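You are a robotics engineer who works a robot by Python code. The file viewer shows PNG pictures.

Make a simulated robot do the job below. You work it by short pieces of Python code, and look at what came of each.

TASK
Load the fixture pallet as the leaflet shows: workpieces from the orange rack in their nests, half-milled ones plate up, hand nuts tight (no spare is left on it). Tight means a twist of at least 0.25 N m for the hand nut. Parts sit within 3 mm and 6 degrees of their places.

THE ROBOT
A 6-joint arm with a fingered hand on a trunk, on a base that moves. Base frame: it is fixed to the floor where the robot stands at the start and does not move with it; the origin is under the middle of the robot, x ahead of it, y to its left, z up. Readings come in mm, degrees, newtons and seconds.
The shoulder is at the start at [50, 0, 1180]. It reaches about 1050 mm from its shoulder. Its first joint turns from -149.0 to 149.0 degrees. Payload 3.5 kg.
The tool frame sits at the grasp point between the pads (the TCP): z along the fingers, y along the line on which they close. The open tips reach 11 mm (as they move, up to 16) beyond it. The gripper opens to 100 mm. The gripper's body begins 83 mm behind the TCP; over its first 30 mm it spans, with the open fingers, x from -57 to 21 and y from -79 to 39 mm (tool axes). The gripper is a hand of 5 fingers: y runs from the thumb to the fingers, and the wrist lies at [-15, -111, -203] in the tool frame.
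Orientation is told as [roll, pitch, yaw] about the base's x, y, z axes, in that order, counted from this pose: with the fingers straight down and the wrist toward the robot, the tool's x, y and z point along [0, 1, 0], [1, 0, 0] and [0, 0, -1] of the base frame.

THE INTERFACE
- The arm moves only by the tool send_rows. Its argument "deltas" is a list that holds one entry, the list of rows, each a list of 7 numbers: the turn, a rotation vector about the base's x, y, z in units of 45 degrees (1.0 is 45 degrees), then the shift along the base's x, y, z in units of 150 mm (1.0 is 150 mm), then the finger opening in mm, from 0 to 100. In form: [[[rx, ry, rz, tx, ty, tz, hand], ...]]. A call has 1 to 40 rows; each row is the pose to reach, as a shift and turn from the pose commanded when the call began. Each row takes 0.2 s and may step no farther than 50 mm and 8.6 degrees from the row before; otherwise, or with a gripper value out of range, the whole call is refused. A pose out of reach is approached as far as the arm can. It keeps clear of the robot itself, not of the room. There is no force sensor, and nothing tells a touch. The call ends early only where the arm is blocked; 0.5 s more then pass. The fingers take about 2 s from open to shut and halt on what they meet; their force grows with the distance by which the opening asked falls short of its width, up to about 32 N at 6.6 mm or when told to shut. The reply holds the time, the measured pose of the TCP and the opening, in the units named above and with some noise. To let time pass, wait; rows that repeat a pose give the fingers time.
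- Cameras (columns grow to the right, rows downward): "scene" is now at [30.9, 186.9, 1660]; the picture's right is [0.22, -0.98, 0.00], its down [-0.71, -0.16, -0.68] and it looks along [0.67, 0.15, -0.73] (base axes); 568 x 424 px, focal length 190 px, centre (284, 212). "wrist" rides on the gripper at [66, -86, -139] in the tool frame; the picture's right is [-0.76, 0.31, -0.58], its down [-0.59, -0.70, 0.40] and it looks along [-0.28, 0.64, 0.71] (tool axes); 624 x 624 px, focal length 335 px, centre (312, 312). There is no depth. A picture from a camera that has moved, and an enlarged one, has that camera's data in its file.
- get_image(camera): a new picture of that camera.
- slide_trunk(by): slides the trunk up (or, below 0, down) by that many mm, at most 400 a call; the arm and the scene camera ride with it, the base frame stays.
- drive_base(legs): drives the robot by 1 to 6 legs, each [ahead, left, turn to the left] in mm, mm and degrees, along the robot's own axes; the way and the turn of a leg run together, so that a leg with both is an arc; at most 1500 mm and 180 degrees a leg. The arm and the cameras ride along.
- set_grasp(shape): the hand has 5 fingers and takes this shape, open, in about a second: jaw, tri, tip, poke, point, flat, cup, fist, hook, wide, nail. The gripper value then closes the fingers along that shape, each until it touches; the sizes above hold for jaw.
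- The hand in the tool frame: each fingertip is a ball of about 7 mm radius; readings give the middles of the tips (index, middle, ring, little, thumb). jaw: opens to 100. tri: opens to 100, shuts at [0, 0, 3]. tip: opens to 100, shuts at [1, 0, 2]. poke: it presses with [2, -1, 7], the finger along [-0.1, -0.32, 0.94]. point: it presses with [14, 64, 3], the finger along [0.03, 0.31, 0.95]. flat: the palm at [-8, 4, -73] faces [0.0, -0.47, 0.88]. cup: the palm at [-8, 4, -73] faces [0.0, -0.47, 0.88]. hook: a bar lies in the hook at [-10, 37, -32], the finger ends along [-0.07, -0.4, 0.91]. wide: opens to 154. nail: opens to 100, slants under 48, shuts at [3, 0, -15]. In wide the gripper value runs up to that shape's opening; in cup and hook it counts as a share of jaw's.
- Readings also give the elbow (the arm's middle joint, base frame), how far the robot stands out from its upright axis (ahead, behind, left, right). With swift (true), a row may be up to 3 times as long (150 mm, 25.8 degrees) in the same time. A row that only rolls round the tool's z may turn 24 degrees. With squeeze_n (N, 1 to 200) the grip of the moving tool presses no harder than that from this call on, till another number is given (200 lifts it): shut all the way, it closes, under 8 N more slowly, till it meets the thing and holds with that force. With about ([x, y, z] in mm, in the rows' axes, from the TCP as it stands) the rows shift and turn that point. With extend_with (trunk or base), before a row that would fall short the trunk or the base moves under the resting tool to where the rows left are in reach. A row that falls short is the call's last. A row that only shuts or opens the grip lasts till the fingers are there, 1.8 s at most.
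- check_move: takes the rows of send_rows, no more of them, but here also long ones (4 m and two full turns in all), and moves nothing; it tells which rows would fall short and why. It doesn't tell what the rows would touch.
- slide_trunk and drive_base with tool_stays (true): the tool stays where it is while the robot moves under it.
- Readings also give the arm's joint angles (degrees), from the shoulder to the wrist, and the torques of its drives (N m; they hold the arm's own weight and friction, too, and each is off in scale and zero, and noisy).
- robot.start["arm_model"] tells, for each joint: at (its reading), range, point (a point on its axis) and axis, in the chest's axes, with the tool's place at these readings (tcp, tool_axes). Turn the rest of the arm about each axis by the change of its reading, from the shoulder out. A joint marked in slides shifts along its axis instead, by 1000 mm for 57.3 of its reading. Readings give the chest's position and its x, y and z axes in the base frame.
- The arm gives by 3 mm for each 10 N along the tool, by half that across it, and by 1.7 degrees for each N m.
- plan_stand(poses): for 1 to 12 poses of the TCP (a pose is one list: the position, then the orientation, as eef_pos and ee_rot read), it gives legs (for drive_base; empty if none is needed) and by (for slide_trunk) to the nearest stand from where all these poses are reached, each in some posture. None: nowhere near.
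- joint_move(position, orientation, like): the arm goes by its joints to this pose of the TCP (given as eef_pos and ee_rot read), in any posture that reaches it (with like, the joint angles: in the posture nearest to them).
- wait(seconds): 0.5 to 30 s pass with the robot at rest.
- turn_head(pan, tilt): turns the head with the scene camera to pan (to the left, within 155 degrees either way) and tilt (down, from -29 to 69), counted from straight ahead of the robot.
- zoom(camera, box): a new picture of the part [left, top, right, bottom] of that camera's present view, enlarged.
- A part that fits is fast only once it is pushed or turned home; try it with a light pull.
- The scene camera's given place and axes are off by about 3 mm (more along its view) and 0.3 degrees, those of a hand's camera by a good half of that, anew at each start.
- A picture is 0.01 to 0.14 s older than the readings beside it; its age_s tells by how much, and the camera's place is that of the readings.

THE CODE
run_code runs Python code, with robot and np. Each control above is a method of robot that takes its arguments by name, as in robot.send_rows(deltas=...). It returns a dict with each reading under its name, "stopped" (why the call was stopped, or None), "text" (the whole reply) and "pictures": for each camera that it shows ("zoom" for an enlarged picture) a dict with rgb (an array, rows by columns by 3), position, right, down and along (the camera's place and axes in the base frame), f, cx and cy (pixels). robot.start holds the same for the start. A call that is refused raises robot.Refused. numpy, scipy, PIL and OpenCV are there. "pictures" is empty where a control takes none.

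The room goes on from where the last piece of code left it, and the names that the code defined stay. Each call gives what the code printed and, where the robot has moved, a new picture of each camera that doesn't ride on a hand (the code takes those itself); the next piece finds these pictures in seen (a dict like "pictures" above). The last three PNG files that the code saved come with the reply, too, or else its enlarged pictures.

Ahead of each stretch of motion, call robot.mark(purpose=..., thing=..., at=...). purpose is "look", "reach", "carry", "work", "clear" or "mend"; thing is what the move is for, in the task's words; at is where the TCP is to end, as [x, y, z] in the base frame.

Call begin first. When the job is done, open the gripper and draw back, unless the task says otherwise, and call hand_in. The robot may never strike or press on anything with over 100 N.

Request:
begin()

```text
The code runs in /workdir/runs/start0.
clock: 0.0
eef_pos: [448.3, -382.2, 1195.1]
ee_rot: [0.0, 0.0, 0.0]
finger_gap: 99.9
shape: jaw
fingertips: [[5.9, 55.1, 1.1], [-11.1, 56.3, 4.9], [-28.3, 56.8, 0.0], [-43.0, 52.8, -20.2], [0.6, -57.6, 2.7]]
joint angles: [54.1, 114.0, 0.0, 3.3, 29.2, -90.1, -47.7]
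joint torques: [0.35, 13.95, 1.35, 11.66, 0.7, 0.31, 0.09]
elbow: [284.4, -323.2, 1358.0]
trunk travel left (down, up): [-675.0, 35.0]
robot x, y, heading: [0.5, 1.2, 0.3]
stands out: [518.0, 310.0, 310.0, 450.0]
chest position: [-1.6, 0.2, 1180.2]
chest axes: [[1.0, 0.0, 0.0012], [0.0, 1.0, 0.0002], [-0.0012, -0.0002, 1.0]]
head pan, tilt: [12.5, 46.9]
at 0 s; pictures: scene
```

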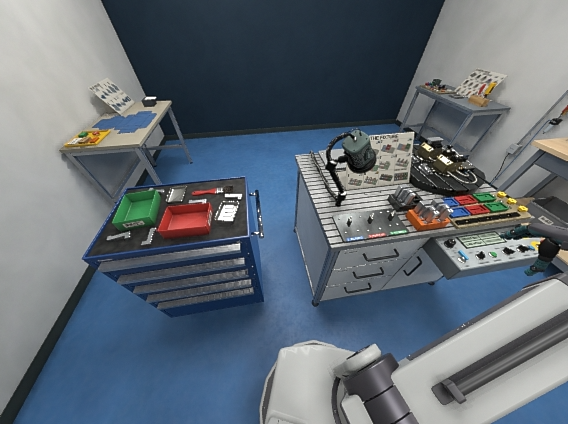

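```python
print(robot.start.keys())
print(robot.start['text'])
print(robot.start['arm_model'])
from PIL import Image
import os
print(os.getcwd())
def save(p,name):
    Image.fromarray(p['rgb']).save(name)
for i,box in enumerate([[290,110,430,215],[400,120,540,225],[330,170,470,275]]):
    r=robot.zoom(camera='scene',box=box)
    p=r['pictures']['zoom']
    print(p['rgb'].shape,{k:v for k,v in p.items() if k!='rgb'})
    save(p,f'z{i}.png')
```

```text
dict_keys(['stopped', 'text', 'clock', 'eef_pos', 'ee_rot', 'finger_gap', 'shape', 'fingertips', 'joint angles', 'joint torques', 'elbow', 'trunk travel left (down, up)', 'robot x, y, heading', 'stands out', 'chest position', 'chest axes', 'head pan, tilt', 'pictures', 'arm_model'])
clock: 0.0
eef_pos: [448.3, -382.2, 1195.1]
ee_rot: [0.0, 0.0, 0.0]
finger_gap: 99.9
shape: jaw
fingertips: [[5.9, 55.1, 1.1], [-11.1, 56.3, 4.9], [-28.3, 56.8, 0.0], [-43.0, 52.8, -20.2], [0.6, -57.6, 2.7]]
joint angles: [54.1, 114.0, 0.0, 3.3, 29.2, -90.1, -47.7]
joint torques: [0.35, 13.95, 1.35, 11.66, 0.7, 0.31, 0.09]
elbow: [284.4, -323.2, 1358.0]
trunk travel left (down, up): [-675.0, 35.0]
robot x, y, heading: [0.5, 1.2, 0.3]
stands out: [518.0, 310.0, 310.0, 450.0]
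chest position: [-1.6, 0.2, 1180.2]
chest axes: [[1.0, 0.0, 0.0012], [0.0, 1.0, 0.0002], [-0.0012, -0.0002, 1.0]]
head pan, tilt: [12.5, 46.9]
{'at': [54.06, 114.02, 0.0, 3.25, 29.15, -90.14, -47.69], 'range': [[-147.0, 147.0], [38.0, 138.0], [0.0, 0.0], [0.0, 19.0], [-164.0, 164.0], [-115.0, 115.0], [-172.0, 172.0]], 'point': [[51.2, 0.2, -129.8], [51.4, 0.2, 0.2], [244.6, -265.9, 146.6], [285.8, -322.7, 177.8], [285.8, -322.7, 177.8], [339.4, -396.7, 218.5], [378.5, -396.7, 166.5]], 'axis': [[-0.0012, -0.0002, -1.0], [-0.8096, -0.587, 0.0011], [0.0, 0.0, 0.0], [0.5366, -0.7394, 0.4066], [0.5366, -0.7394, 0.4066], [-0.5912, -0.6732, -0.4441], [0.6008, -0.0002, -0.7994]], 'slides': [False, False, False, True, False, False, False], 'tcp': [450.4, -381.7, 15.4], 'tool_axes': [[0.0, 1.0, -0.0002], [1.0, 0.0, -0.0013], [-0.0013, -0.0002, -1.0]]}
/workdir/runs/start0
(424, 568, 3) {'position': array([  30.9,  186.9, 1660. ]), 'right': array([ 0.2162, -0.9763,  0.    ]), 'down': array([-0.7126, -0.1578, -0.6835]), 'along': array([ 0.6674,  0.1478, -0.7299]), 'f': 769.1, 'cx': -22.9, 'cy': 411.9, 'age_s': 0.022}
(424, 568, 3) {'position': array([  30.9,  186.9, 1660. ]), 'right': array([ 0.2162, -0.9763,  0.    ]), 'down': array([-0.7126, -0.1578, -0.6835]), 'along': array([ 0.6674,  0.1478, -0.7299]), 'f': 769.1, 'cx': -467.1, 'cy': 371.5, 'age_s': 0.022}
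(424, 568, 3) {'position': array([  30.9,  186.9, 1660. ]), 'right': array([ 0.2162, -0.9763,  0.    ]), 'down': array([-0.7126, -0.1578, -0.6835]), 'along': array([ 0.6674,  0.1478, -0.7299]), 'f': 769.1, 'cx': -184.4, 'cy': 169.6, 'age_s': 0.022}
at 0 s; pictures: z0.png, z1.png, z2.png
```

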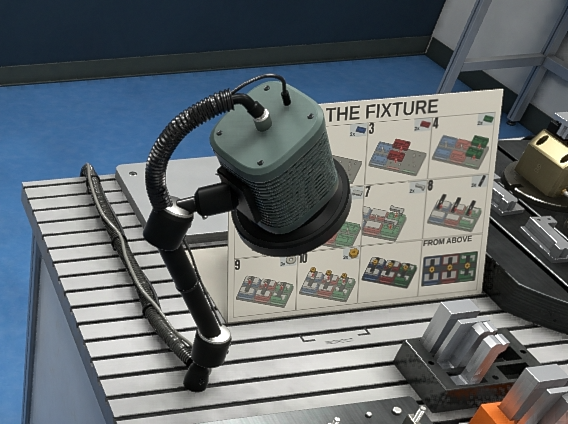

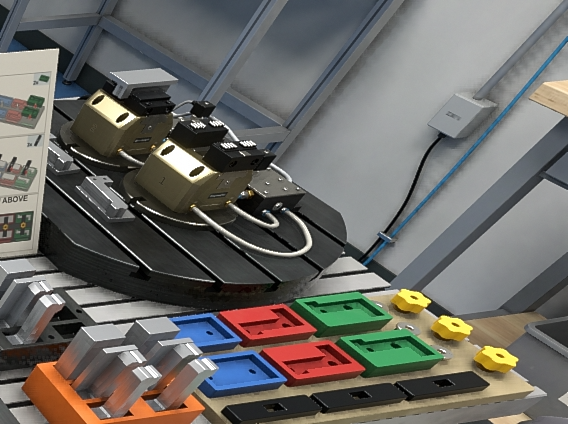

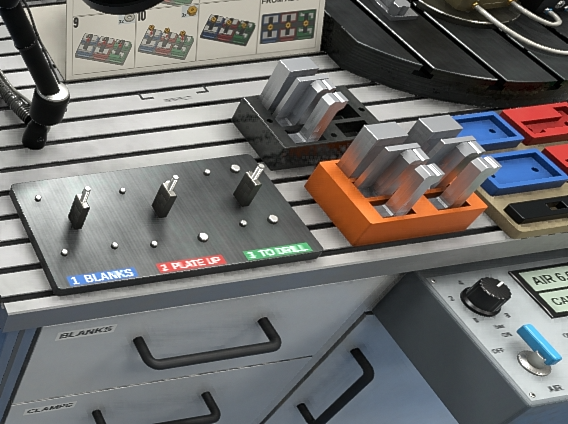

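```python
def zoom(box,name,cam='scene',scale=2):
    r=robot.zoom(camera=cam,box=box)
    p=r['pictures']['zoom']
    im=Image.fromarray(p['rgb'])
    if scale!=1: im=im.resize((im.width*scale,im.height*scale),Image.LANCZOS)
    im.save(name)
    return p
zoom([335,125,430,196],'z0.png')
zoom([380,180,475,251],'z1.png')
zoom([440,175,535,246],'z2.png')
```

```text
at 0 s; pictures: z0.png, z1.png, z2.png
```

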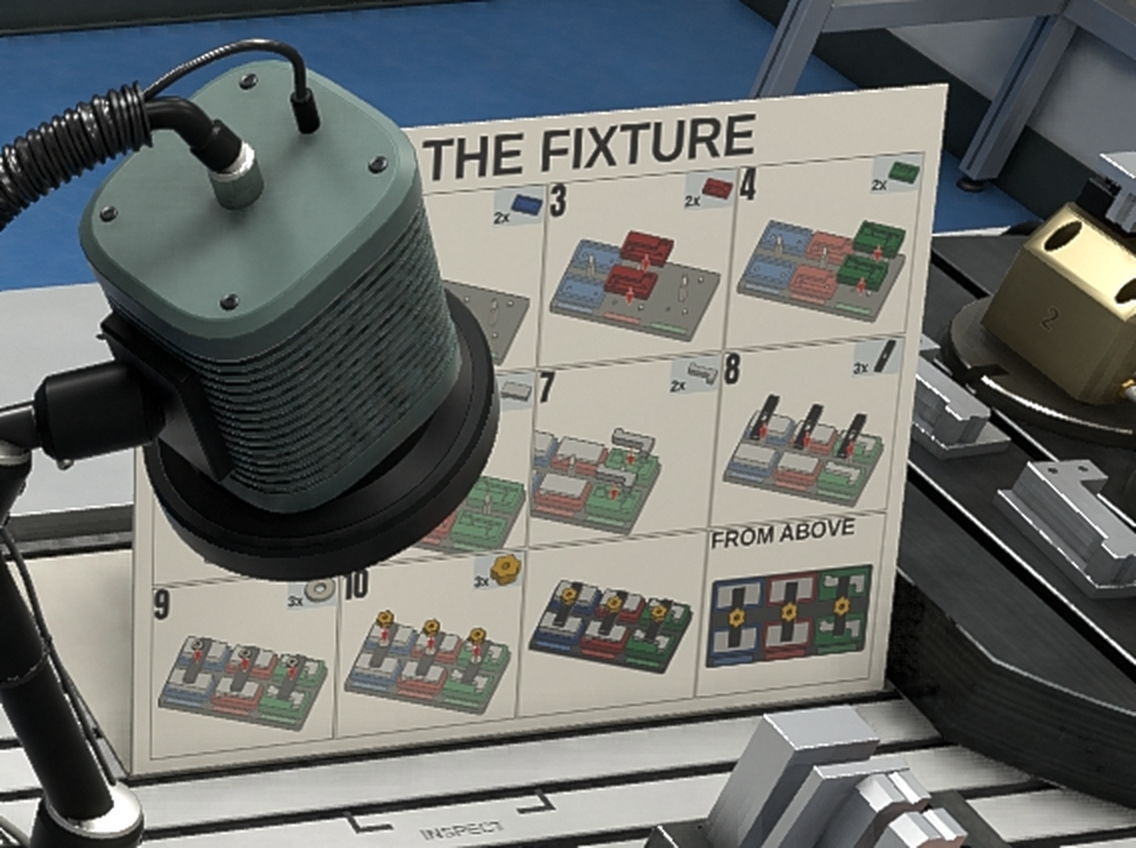

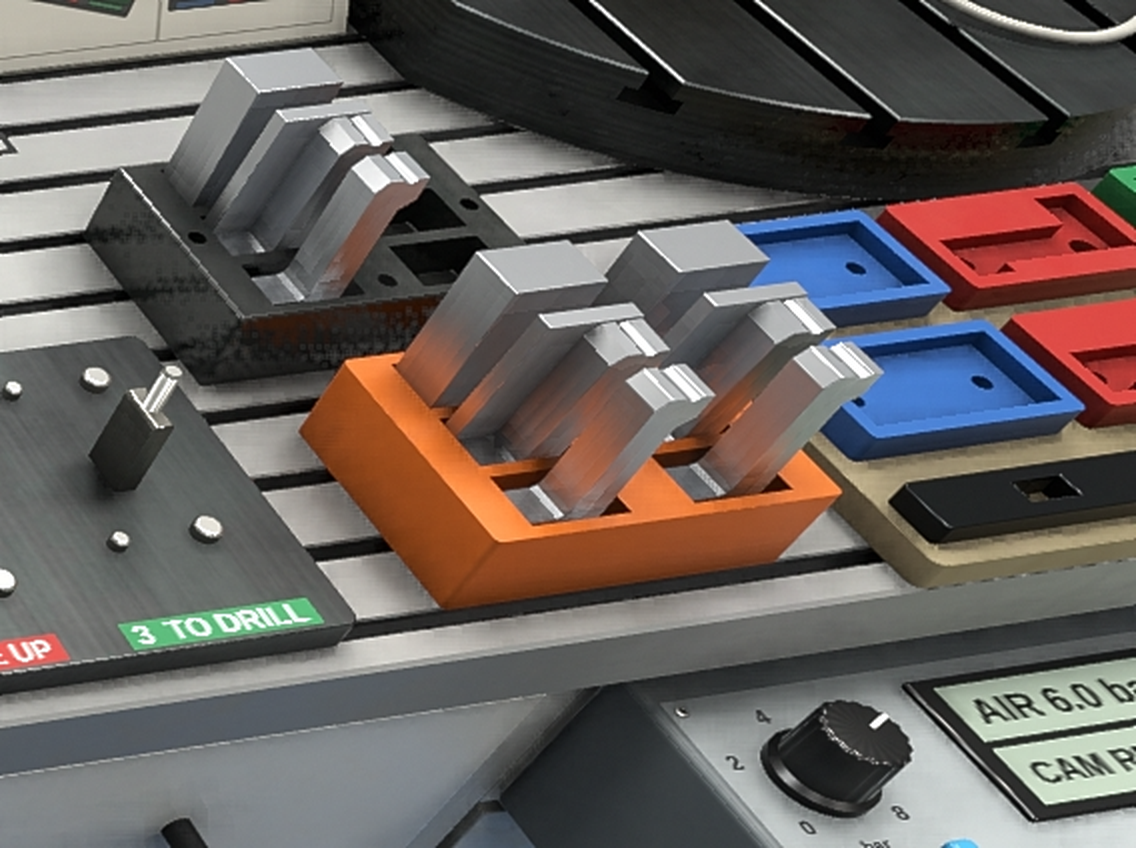

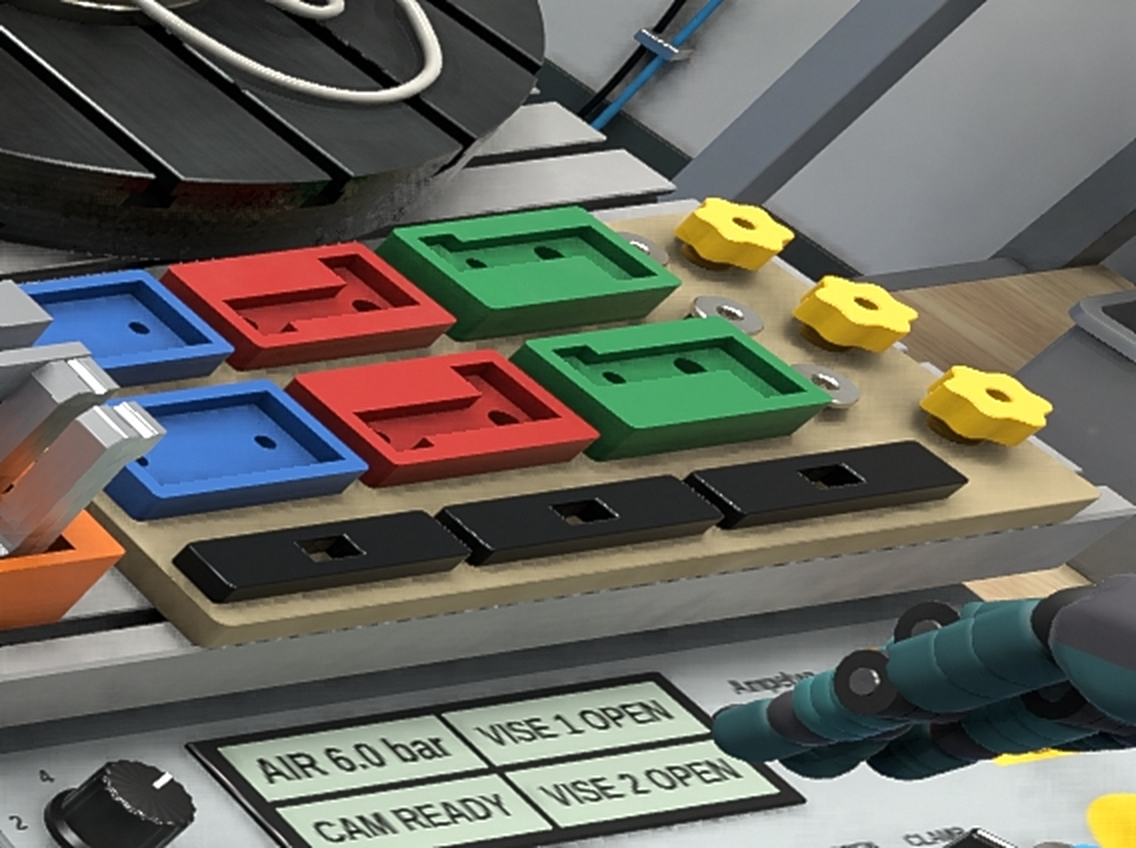

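```python
r=robot.get_image(camera='wrist'); w0=r['pictures']['wrist']; print({k:v for k,v in w0.items() if k!='rgb'})
Image.fromarray(w0['rgb']).resize((1248,1248),Image.LANCZOS).save('w0.png')
r=robot.get_image(camera='scene'); s0=r['pictures']['scene']
Image.fromarray(s0['rgb']).resize((568*3,424*3),Image.LANCZOS).save('s0.png')
zoom([320,185,415,256],'z2.png')
```

```text
{'position': array([ 362.2, -316.3, 1334.4]), 'right': array([ 0.3043, -0.7576,  0.5776]), 'down': array([-0.7024, -0.588 , -0.4012]), 'along': array([ 0.6436, -0.2835, -0.7109]), 'f': 334.9, 'cx': 312.0, 'cy': 312.0, 'age_s': 0.025}
at 0 s; pictures: w0.png, s0.png, z2.png
```

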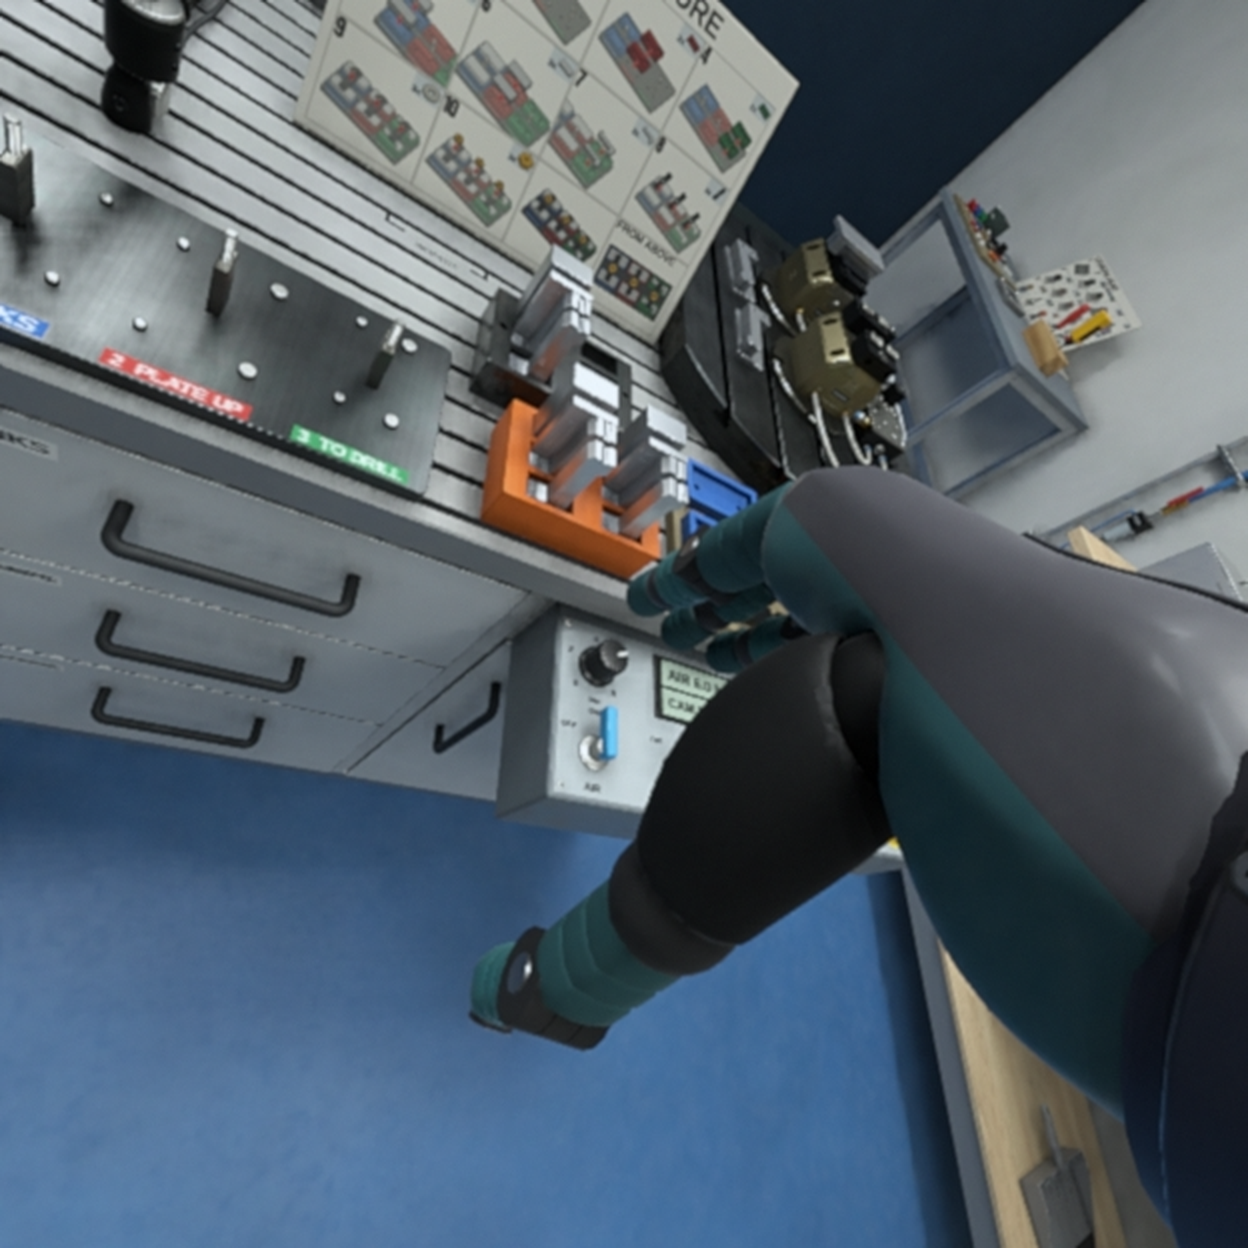

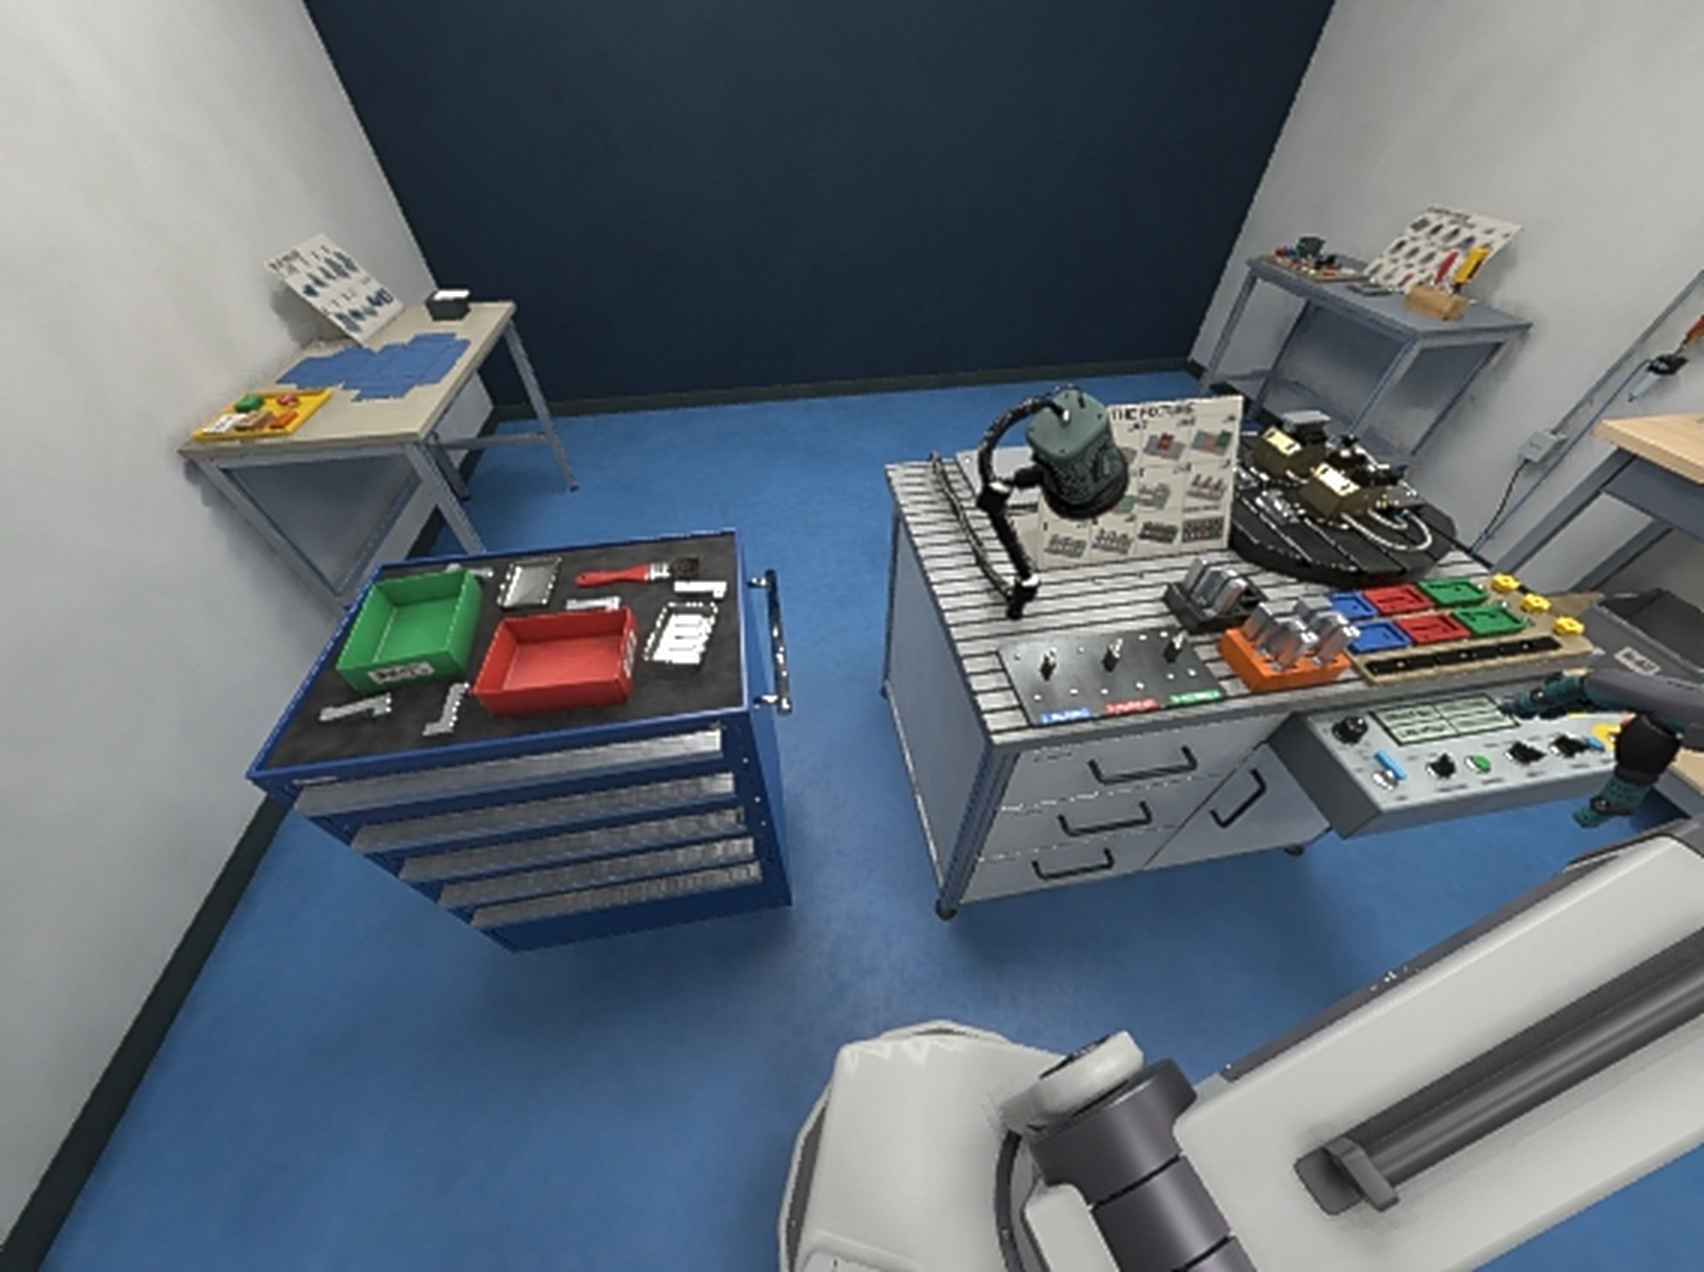

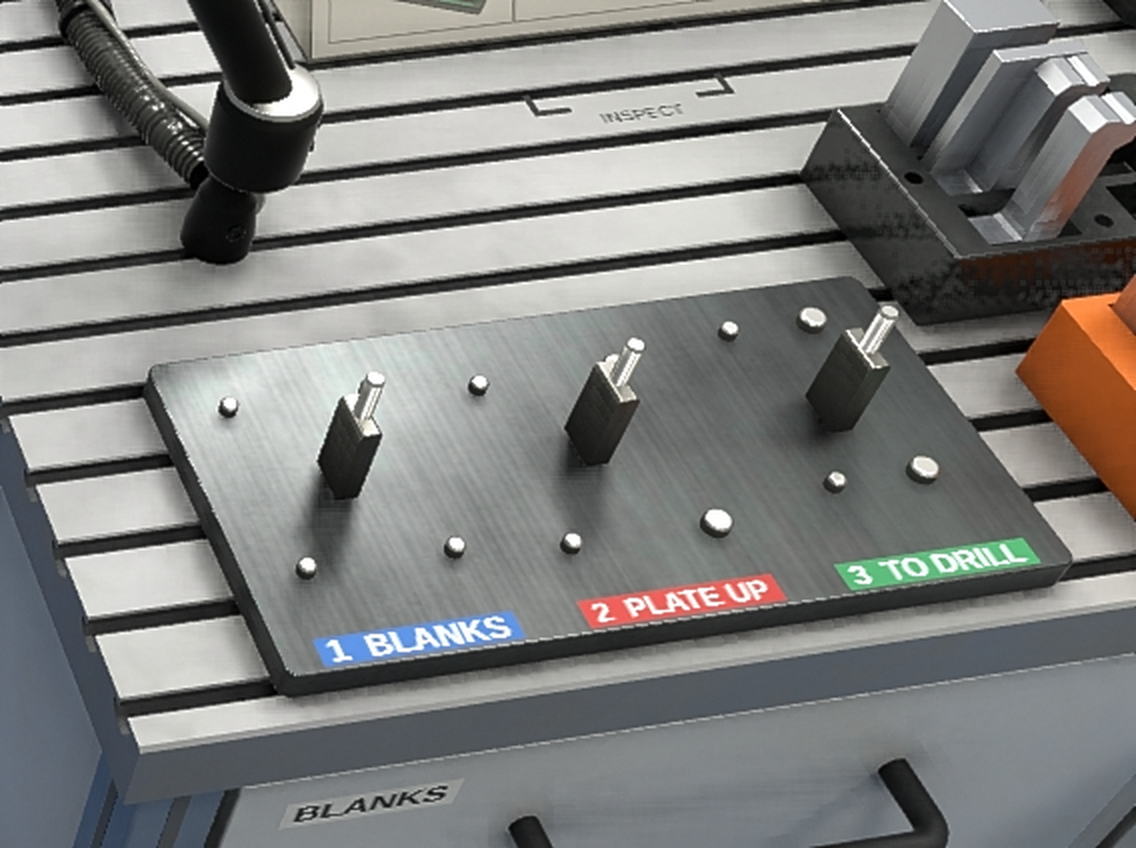

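```python
zw1=zoom([140,0,290,150],'z0.png',cam='wrist')
zw2=zoom([250,10,410,170],'z1.png',cam='wrist')
zw3=zoom([0,40,240,280],'z2.png',cam='wrist')
print({k:v for k,v in zw3.items() if k!='rgb'}, zw3['rgb'].shape)
```

```text
{'position': array([ 362.2, -316.3, 1334.4]), 'right': array([ 0.3043, -0.7576,  0.5776]), 'down': array([-0.7024, -0.588 , -0.4012]), 'along': array([ 0.6436, -0.2835, -0.7109]), 'f': 870.9, 'cx': 811.2, 'cy': 707.2, 'age_s': 0.025} (624, 624, 3)
at 0 s; pictures: z0.png, z1.png, z2.png
```

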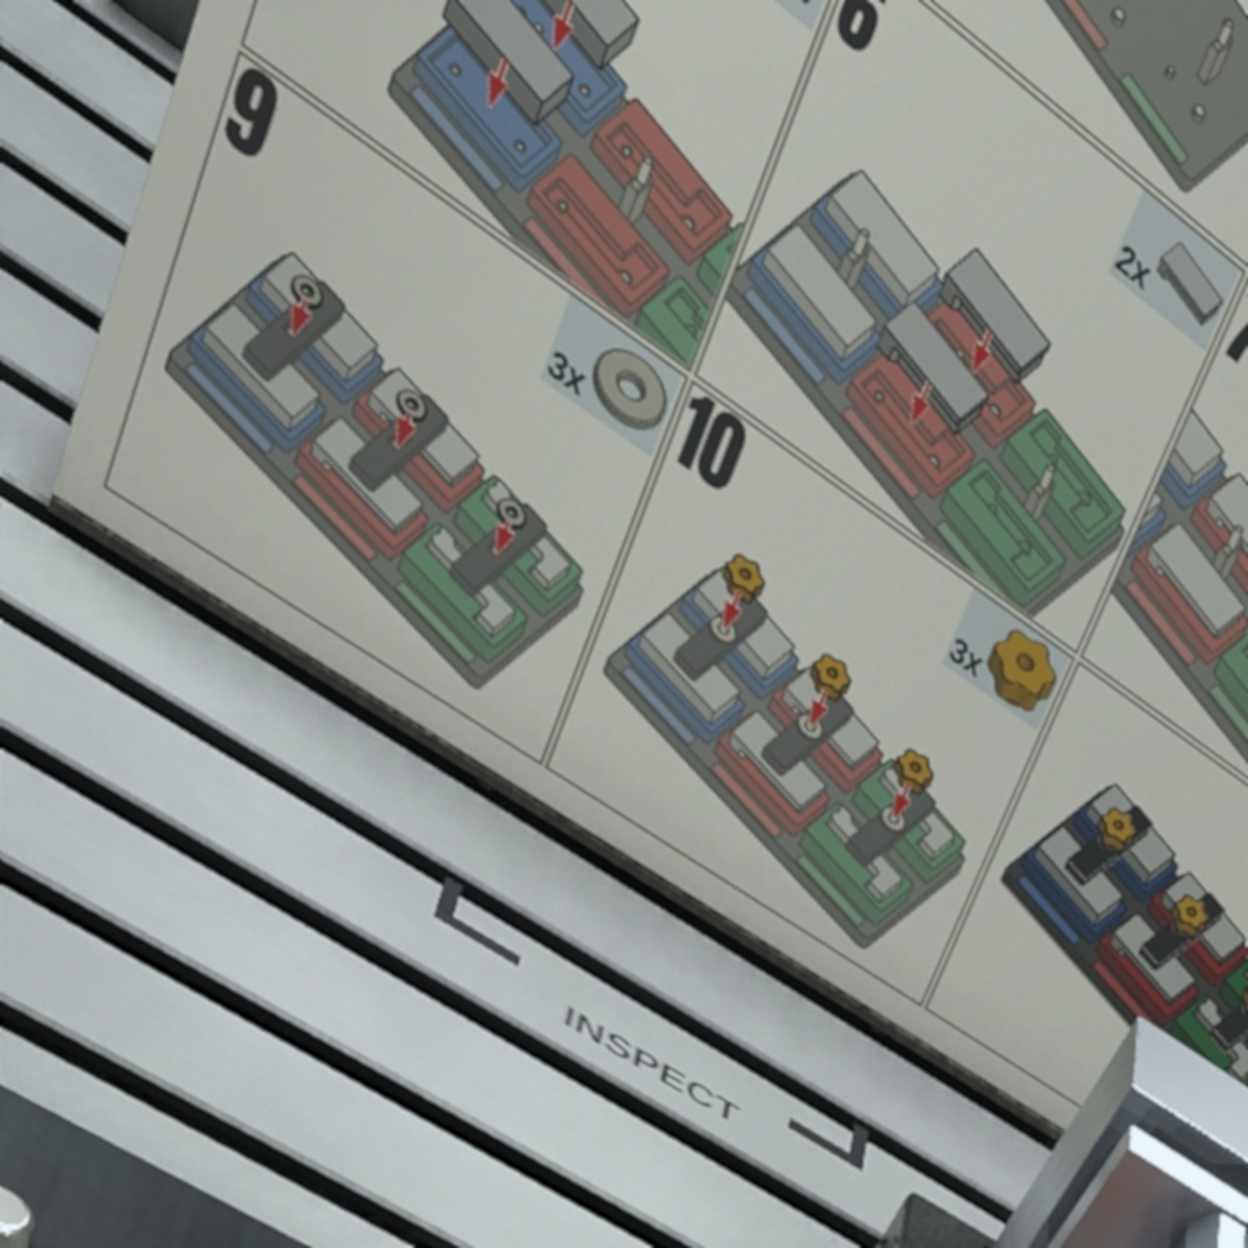

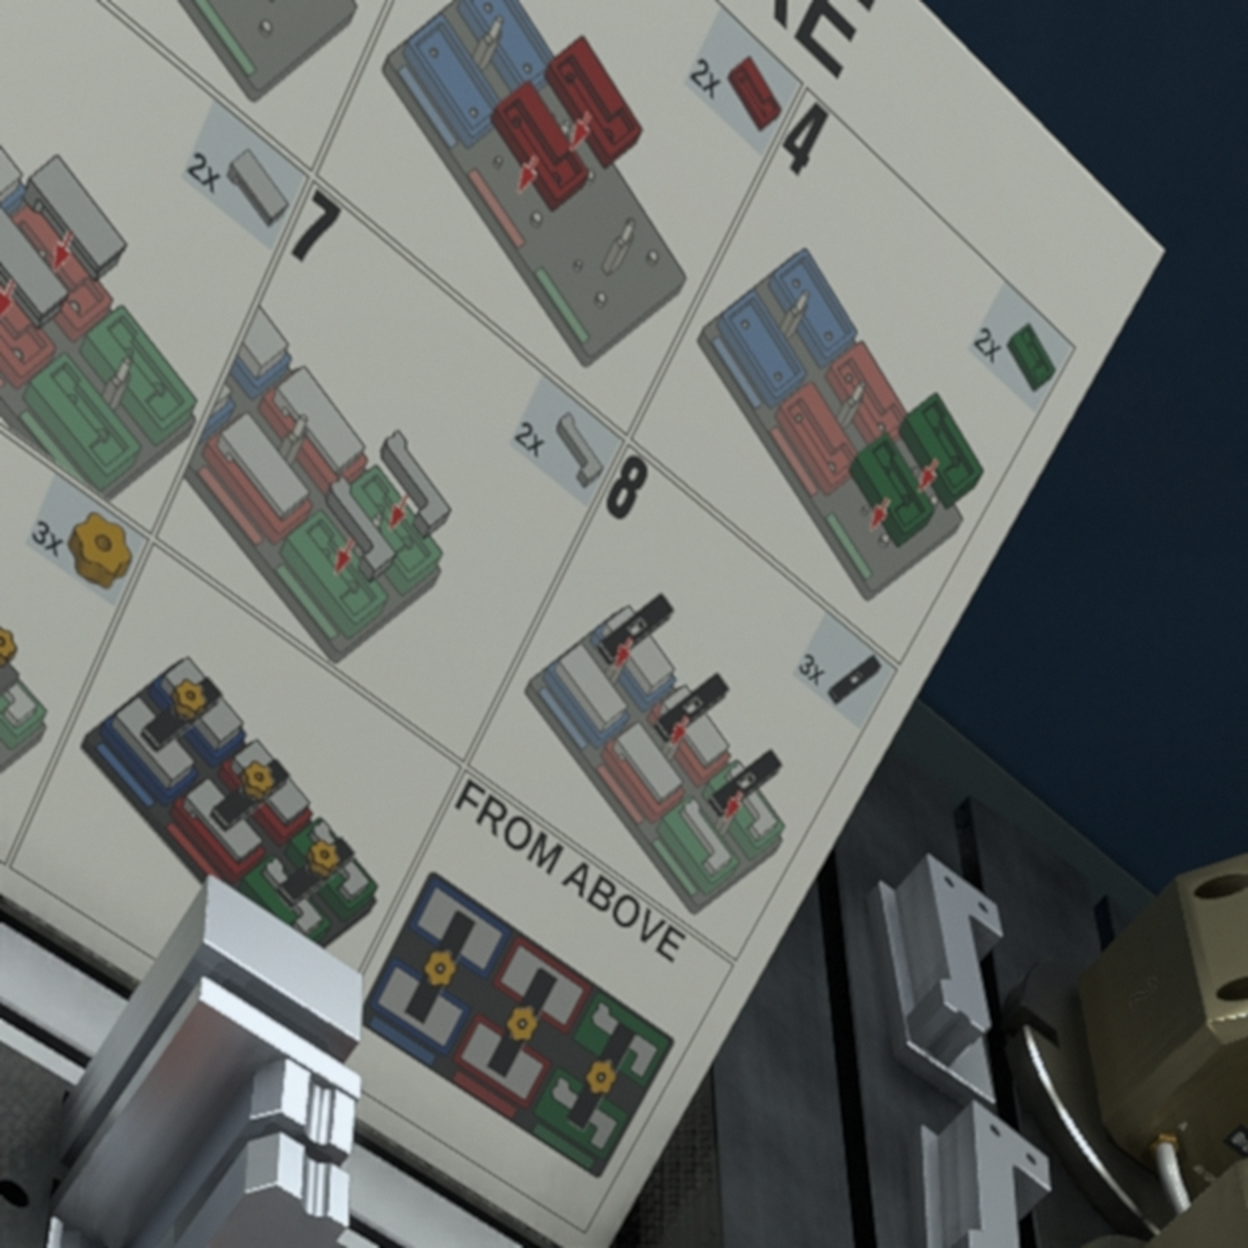

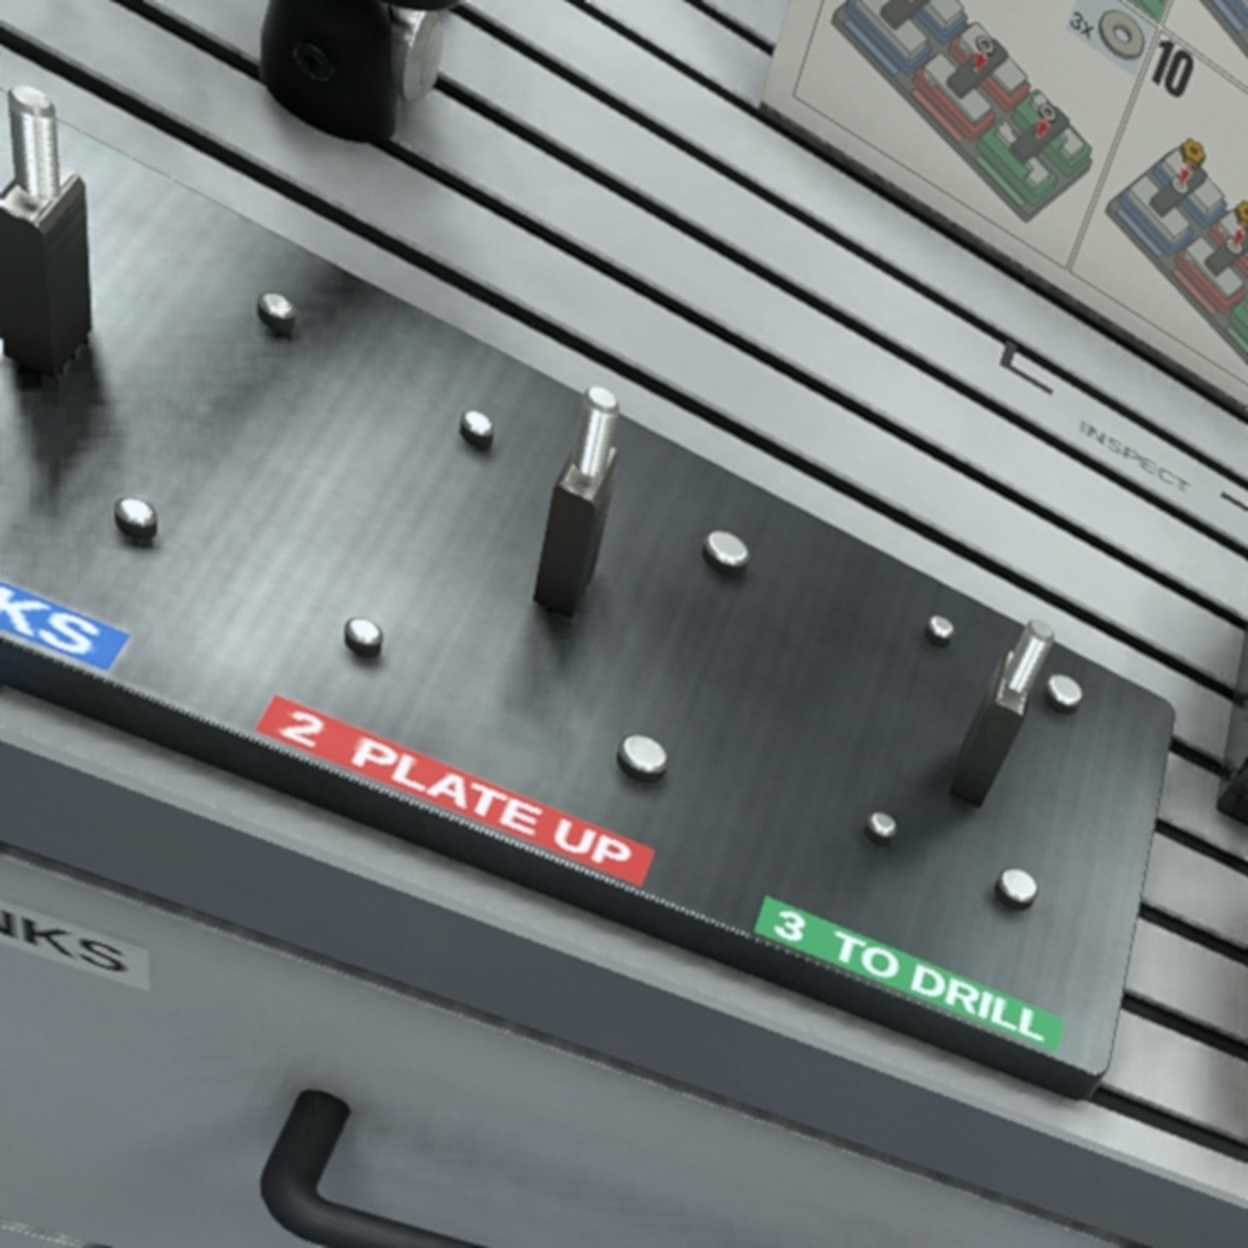

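```python
np.set_printoptions(precision=1,suppress=True,linewidth=160)
def ray(p,u,v,s=2):
    u=u/s; v=v/s
    d=p['along']+p['right']*(u-p['cx'])/p['f']+p['down']*(v-p['cy'])/p['f']
    return np.array(p['position'],float), d/np.linalg.norm(d)
def onz(p,u,v,z,s=2):
    o,d=ray(p,u,v,s); return o+d*(z-o[2])/d[2]
def tri(*rays):
    A=np.zeros((3,3)); b=np.zeros(3)
    for o,d in rays:
        M=np.eye(3)-np.outer(d,d); A+=M; b+=M@o
    x=np.linalg.solve(A,b)
    res=[np.linalg.norm((np.eye(3)-np.outer(d,d))@(x-o)) for o,d in rays]
    return x,np.array(res)
def proj(p,X,s=2):
    X=np.asarray(X,float)-p['position']
    z=X@p['along']
    return np.stack([(X@p['right'])/z*p['f']+p['cx'],(X@p['down'])/z*p['f']+p['cy']],-1)*s
zs3=zoom([320,185,415,256],'t.png'); os.remove('t.png')
pairs={'b_back_R':((479,382),(276,308)),'b_front_R':((455,544),(135,514)),'r_front_L':((571,540),(363,632)),'r_front_R':((716,519),(642,752)),
'g_back_L':((729,327),(940,626)),'g_back_R':((812,316),(1064,688)),'g_front_L':((835,478),(881,824)),'g_front_R':((923,466),(1017,884)),
'stud1':((374,379),(31,99)),'stud2':((636,344),(601,398)),'stud3':((889,312),(1040,630)),'lab_g_tr':((1025,538),(1063,1020)),'lab_r_tl':((578,603),(277,697))}
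for k,(a,b) in pairs.items():
    x,res=tri(ray(zs3,*a),ray(zw3,*b)); print(k,x,res)
```

```text
b_back_R [711.  -41.  967.1] [0.7 0.7]
b_front_R [666.7 -42.2 922.5] [3.3 3.3]
r_front_L [678.7 -88.5 922.9] [3.3 3.3]
r_front_R [ 701.6 -147.1  924.1] [3.1 3.1]
g_back_L [ 814.7 -165.5  925. ] [2.6 2.6]
g_back_R [ 828.8 -202.   925.8] [2.5 2.5]
g_front_L [ 734.1 -197.9  924.6] [2.7 2.7]
g_front_R [ 747.9 -234.4  925.6] [2.6 2.6]
stud1 [695.9   3.7 980.8] [3.5 3.5]
stud2 [ 735.8 -100.   982.5] [2.7 2.7]
stud3 [ 775.5 -202.8  983.1] [2.2 2.2]
lab_g_tr [ 718.4 -269.2  923.5] [2.5 2.5]
lab_r_tl [650.1 -90.1 919. ] [3.6 3.6]
at 0 s; pictures: 014_zoom.png
```

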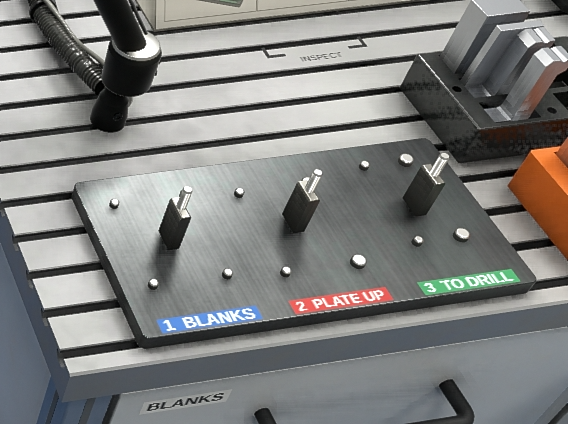

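```python
zw4=zoom([225,110,375,300],'z0.png',cam='wrist')
zs4=zoom([410,200,568,319],'z1.png')
a=np.radians(21.1)
O=np.array([735.8,-100,0]); U=np.array([np.sin(a),-np.cos(a),0]); V=np.array([np.cos(a),np.sin(a),0]); Z=np.array([0,0,1.])
def T(x): x=np.asarray(x)-O; return np.stack([x@U,x@V,x@Z],-1)
def B(t): t=np.asarray(t,float); return O+t[...,0:1]*U+t[...,1:2]*V+t[...,2:3]*Z
for k,(u,v,z) in {'tab_fl':(992,744,908),'tab_bl':(886,466,908),'tab_fr':(1612,660,908),'tray_fl':(1366,684,916),'tray_fr':(1594,648,916),'nut1':(1568,623,935),'nut3':(1506,579,935),'panel_fl':(1380,812,800),'foot':(945,915,0),'foot2':(1294,852,0),'lampbase':(1016,612,908)}.items():
    x=onz(s0,u,v,z,3); print(k,x,T(x))
print('panel',*[T(tri(ray(s0,*a_,3),ray(w0,*b_,2))[0]) for a_,b_ in [((1380,812),(546,795)),((1343,838),(497,817)),((1302,712),(562,606))]])
print('robot',T([0,0,0]))
```

```text
tab_fl [543.6  80.8 908. ] [-237.9 -114.2  908. ]
tab_bl [1305.1  382.1  908. ] [-244.8  704.6  908. ]
tab_fr [ 947.8 -960.2  908. ] [ 878.8 -111.8  908. ]
tray_fl [ 788.8 -515.7  916. ] [ 406.9 -100.2  916. ]
tray_fr [ 963.7 -935.8  916. ] [861.8 -88.2 916. ]
nut1 [ 999.6 -900.8  935. ] [842.1 -42.2 935. ]
nut3 [1111. -858.  935.] [842.3  77.2 935. ]
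panel_fl [ 623.2 -547.3  800. ] [ 376.7 -266.   800. ]
foot [584.5  49.4   0. ] [-193.8  -87.4    0. ]
foot2 [ 980.4 -933.4   -0. ] [865.6 -71.8  -0. ]
lampbase [845.3  52.1 908. ] [-102.4  156.9  908. ]
panel [ 333.  -276.4  842.8] [ 332.7 -277.1  751.9] [ 326.6 -100.5  858.5]
robot [-358.2 -650.5    0. ]
at 0 s; pictures: z0.png, z1.png
```

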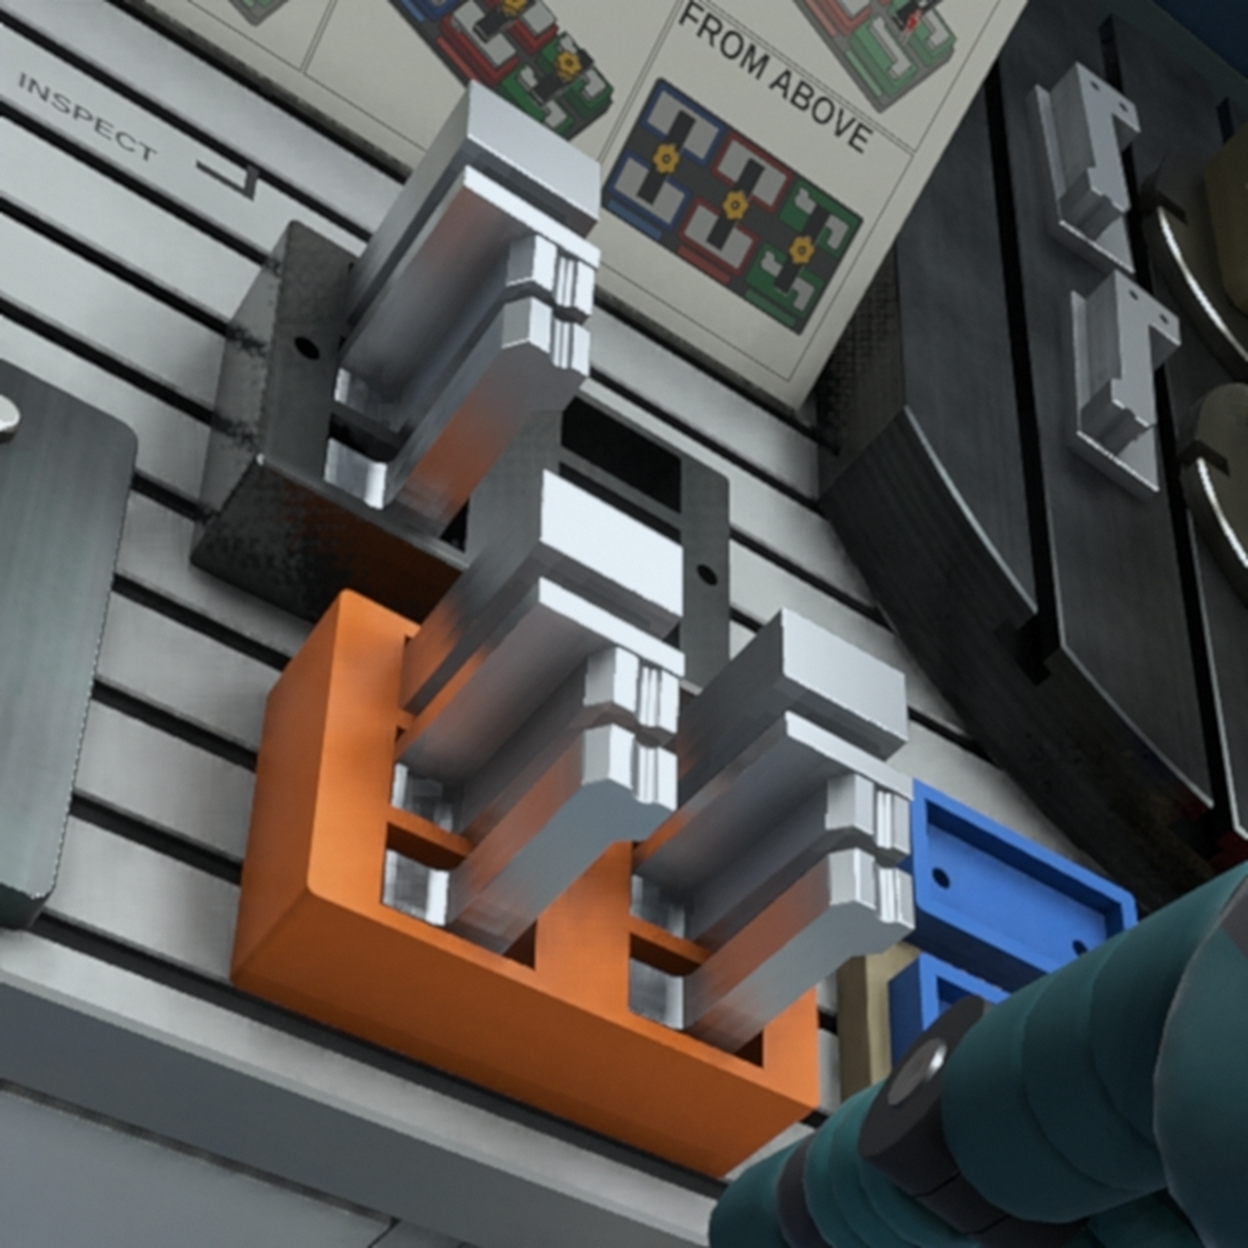

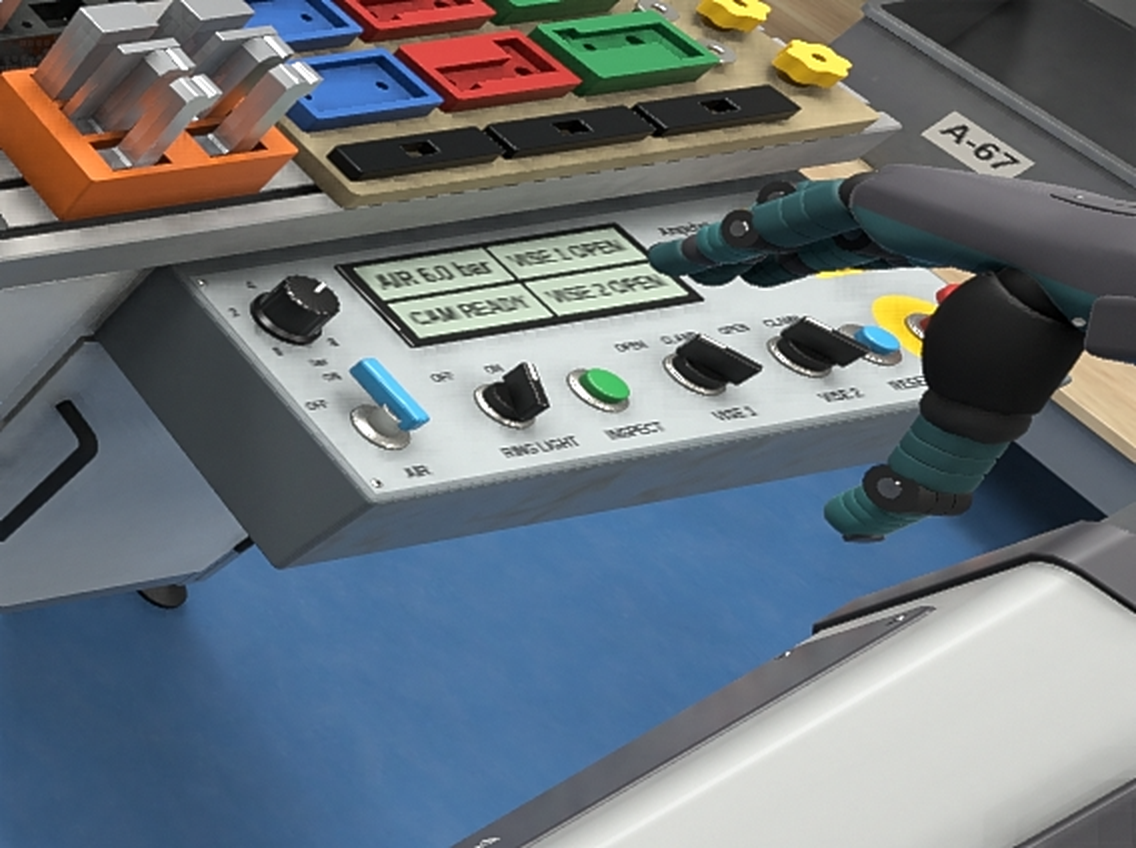

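```python
def zoomq(box,cam='scene'):
    return robot.zoom(camera=cam,box=box)['pictures']['zoom']
zs1=zoomq([380,180,475,251]); zs2=zoomq([440,175,535,246])
pairs={'blL_BL':((475,253),(545,471)),'blL_BR':((570,241),(682,546)),'blL_FL':((512,290),(540,545)),
'blR_BL':((634,232),(784,608)),'blR_BR':((728,220),(904,675)),'blR_FR':((768,259),(905,742)),'blR_FL':((678,273),(783,675)),
'plL_BL':((539,315),(541,578)),'plR_BL':((704,293),(787,712)),'rack_FL':((497,541),(308,890)),'rack_BL':((349,360),(343,590)),'rack_FLb':((441,607),(232,978)),'rack_FR':((841,493),(817,1105)),
'finL_FLtop':((652,415),(612,779)),'finR_FLtop':((817,389),(833,901)),'blk_BL':((229,58),(473,82)),'blk_FL':((258,94),(470,140)),'blk_finFL':((372,192),(528,343))}
for k,(a_,b_) in pairs.items():
    x,res=tri(ray(zs1,*a_),ray(zw4,*b_)); print(k,T(x),res)
for k,(u,v,z) in {'blue_f_FL':(152,490,935),'blue_f_FR':(367,463,935),'blue_f_BR':(272,380,935),'blue_b_FR':(233,345,935),'blue_b_BR':(148,270,935),'red_f_FL':(392,460,935),'red_f_FR':(598,435,935),'gr_f_FL':(622,430,935),'gr_f_FR':(831,399,935),'gr_f_BR':(722,317,935),'cl1':(330,547,926),'cl2':(583,511,926),'cl3':(832,475,926),'cl1FL':(226,578,926),'cl1FR':(469,545,926),'cl1BL':(190,543,926),'w1':(826,383,917),'w2':(727,313,917),'w3':(640,247,917),'n1':(998,394,936),'n2':(868,303,936),'n3':(745,223,936)}.items():
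    print(k,T(onz(zs2,u,v,z)))
for uv in [(905,870),(985,1248)]:
    for z in (700,900): print('side bench',T(onz(w0,*uv,z)))
```

```text
blL_BL [ 237.8   15.7 1016.6] [1.8 1.8]
blL_BR [ 276.    12.7 1020.2] [1.3 1.3]
blL_FL [ 239.8   -5.8 1014.6] [0.7 0.7]
blR_BL [ 310.8   17.2 1016.2] [1.3 1.3]
blR_BR [ 348.6   14.  1019.7] [0.6 0.6]
blR_FR [ 349.    -9.  1018.8] [0.3 0.3]
blR_FL [ 308.9   -9.6 1018.3] [1.1 1.1]
plL_BL [ 238.   -22.6 1018.4] [1.5 1.5]
plR_BL [ 309.4  -22.9 1019.4] [0.8 0.8]
rack_FL [218.  -80.3 951. ] [2.1 2.1]
rack_BL [216.2  18.5 953.2] [1.4 1.4]
rack_FLb [218.  -79.5 907.8] [2.8 2.8]
rack_FR [365.9 -82.7 956.7] [1.6 1.6]
finL_FLtop [ 263.2  -66.2 1007.6] [5.2 5.2]
finR_FLtop [ 328.   -69.5 1011.3] [2.1 2.1]
blk_BL [ 208.4  147.6 1016.6] [1.5 1.5]
blk_FL [ 209.8  125.  1014.8] [2. 2.]
blk_finFL [ 233.6   69.  1006.5] [4.4 4.4]
blue_f_FL [428.8 -40.  935. ]
blue_f_FR [532.6 -39.9 935. ]
blue_f_BR [531.5  11.4 935. ]
blue_b_FR [531.5  34.  935. ]
blue_b_BR [530.9  85.  935. ]
red_f_FL [544.7 -39.9 935. ]
red_f_FR [646.1 -40.2 935. ]
gr_f_FL [659.2 -39.2 935. ]
gr_f_FR [767.9 -36.4 935. ]
gr_f_BR [768.3  16.7 935. ]
cl1 [490.9 -74.1 926. ]
cl2 [614.7 -72.3 926. ]
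cl3 [740.4 -70.2 926. ]
cl1FL [434.2 -82.7 926. ]
cl1FR [550.1 -81.9 926. ]
cl1BL [434.  -63.2 926. ]
w1 [807.3 -14.4 917. ]
w2 [805.1  32.9 917. ]
w3 [806.   79.8 917. ]
n1 [842.5 -45.6 936. ]
n2 [841.8  14.  936. ]
n3 [837.1  71.1 936. ]
side bench [1043.  -236.2  700. ]
side bench [ 735.4 -296.2  900. ]
side bench [1061.3 -675.2  700. ]
side bench [ 747.9 -596.8  900. ]
at 0 s; pictures: 017_zoom.png, 018_zoom.png
```

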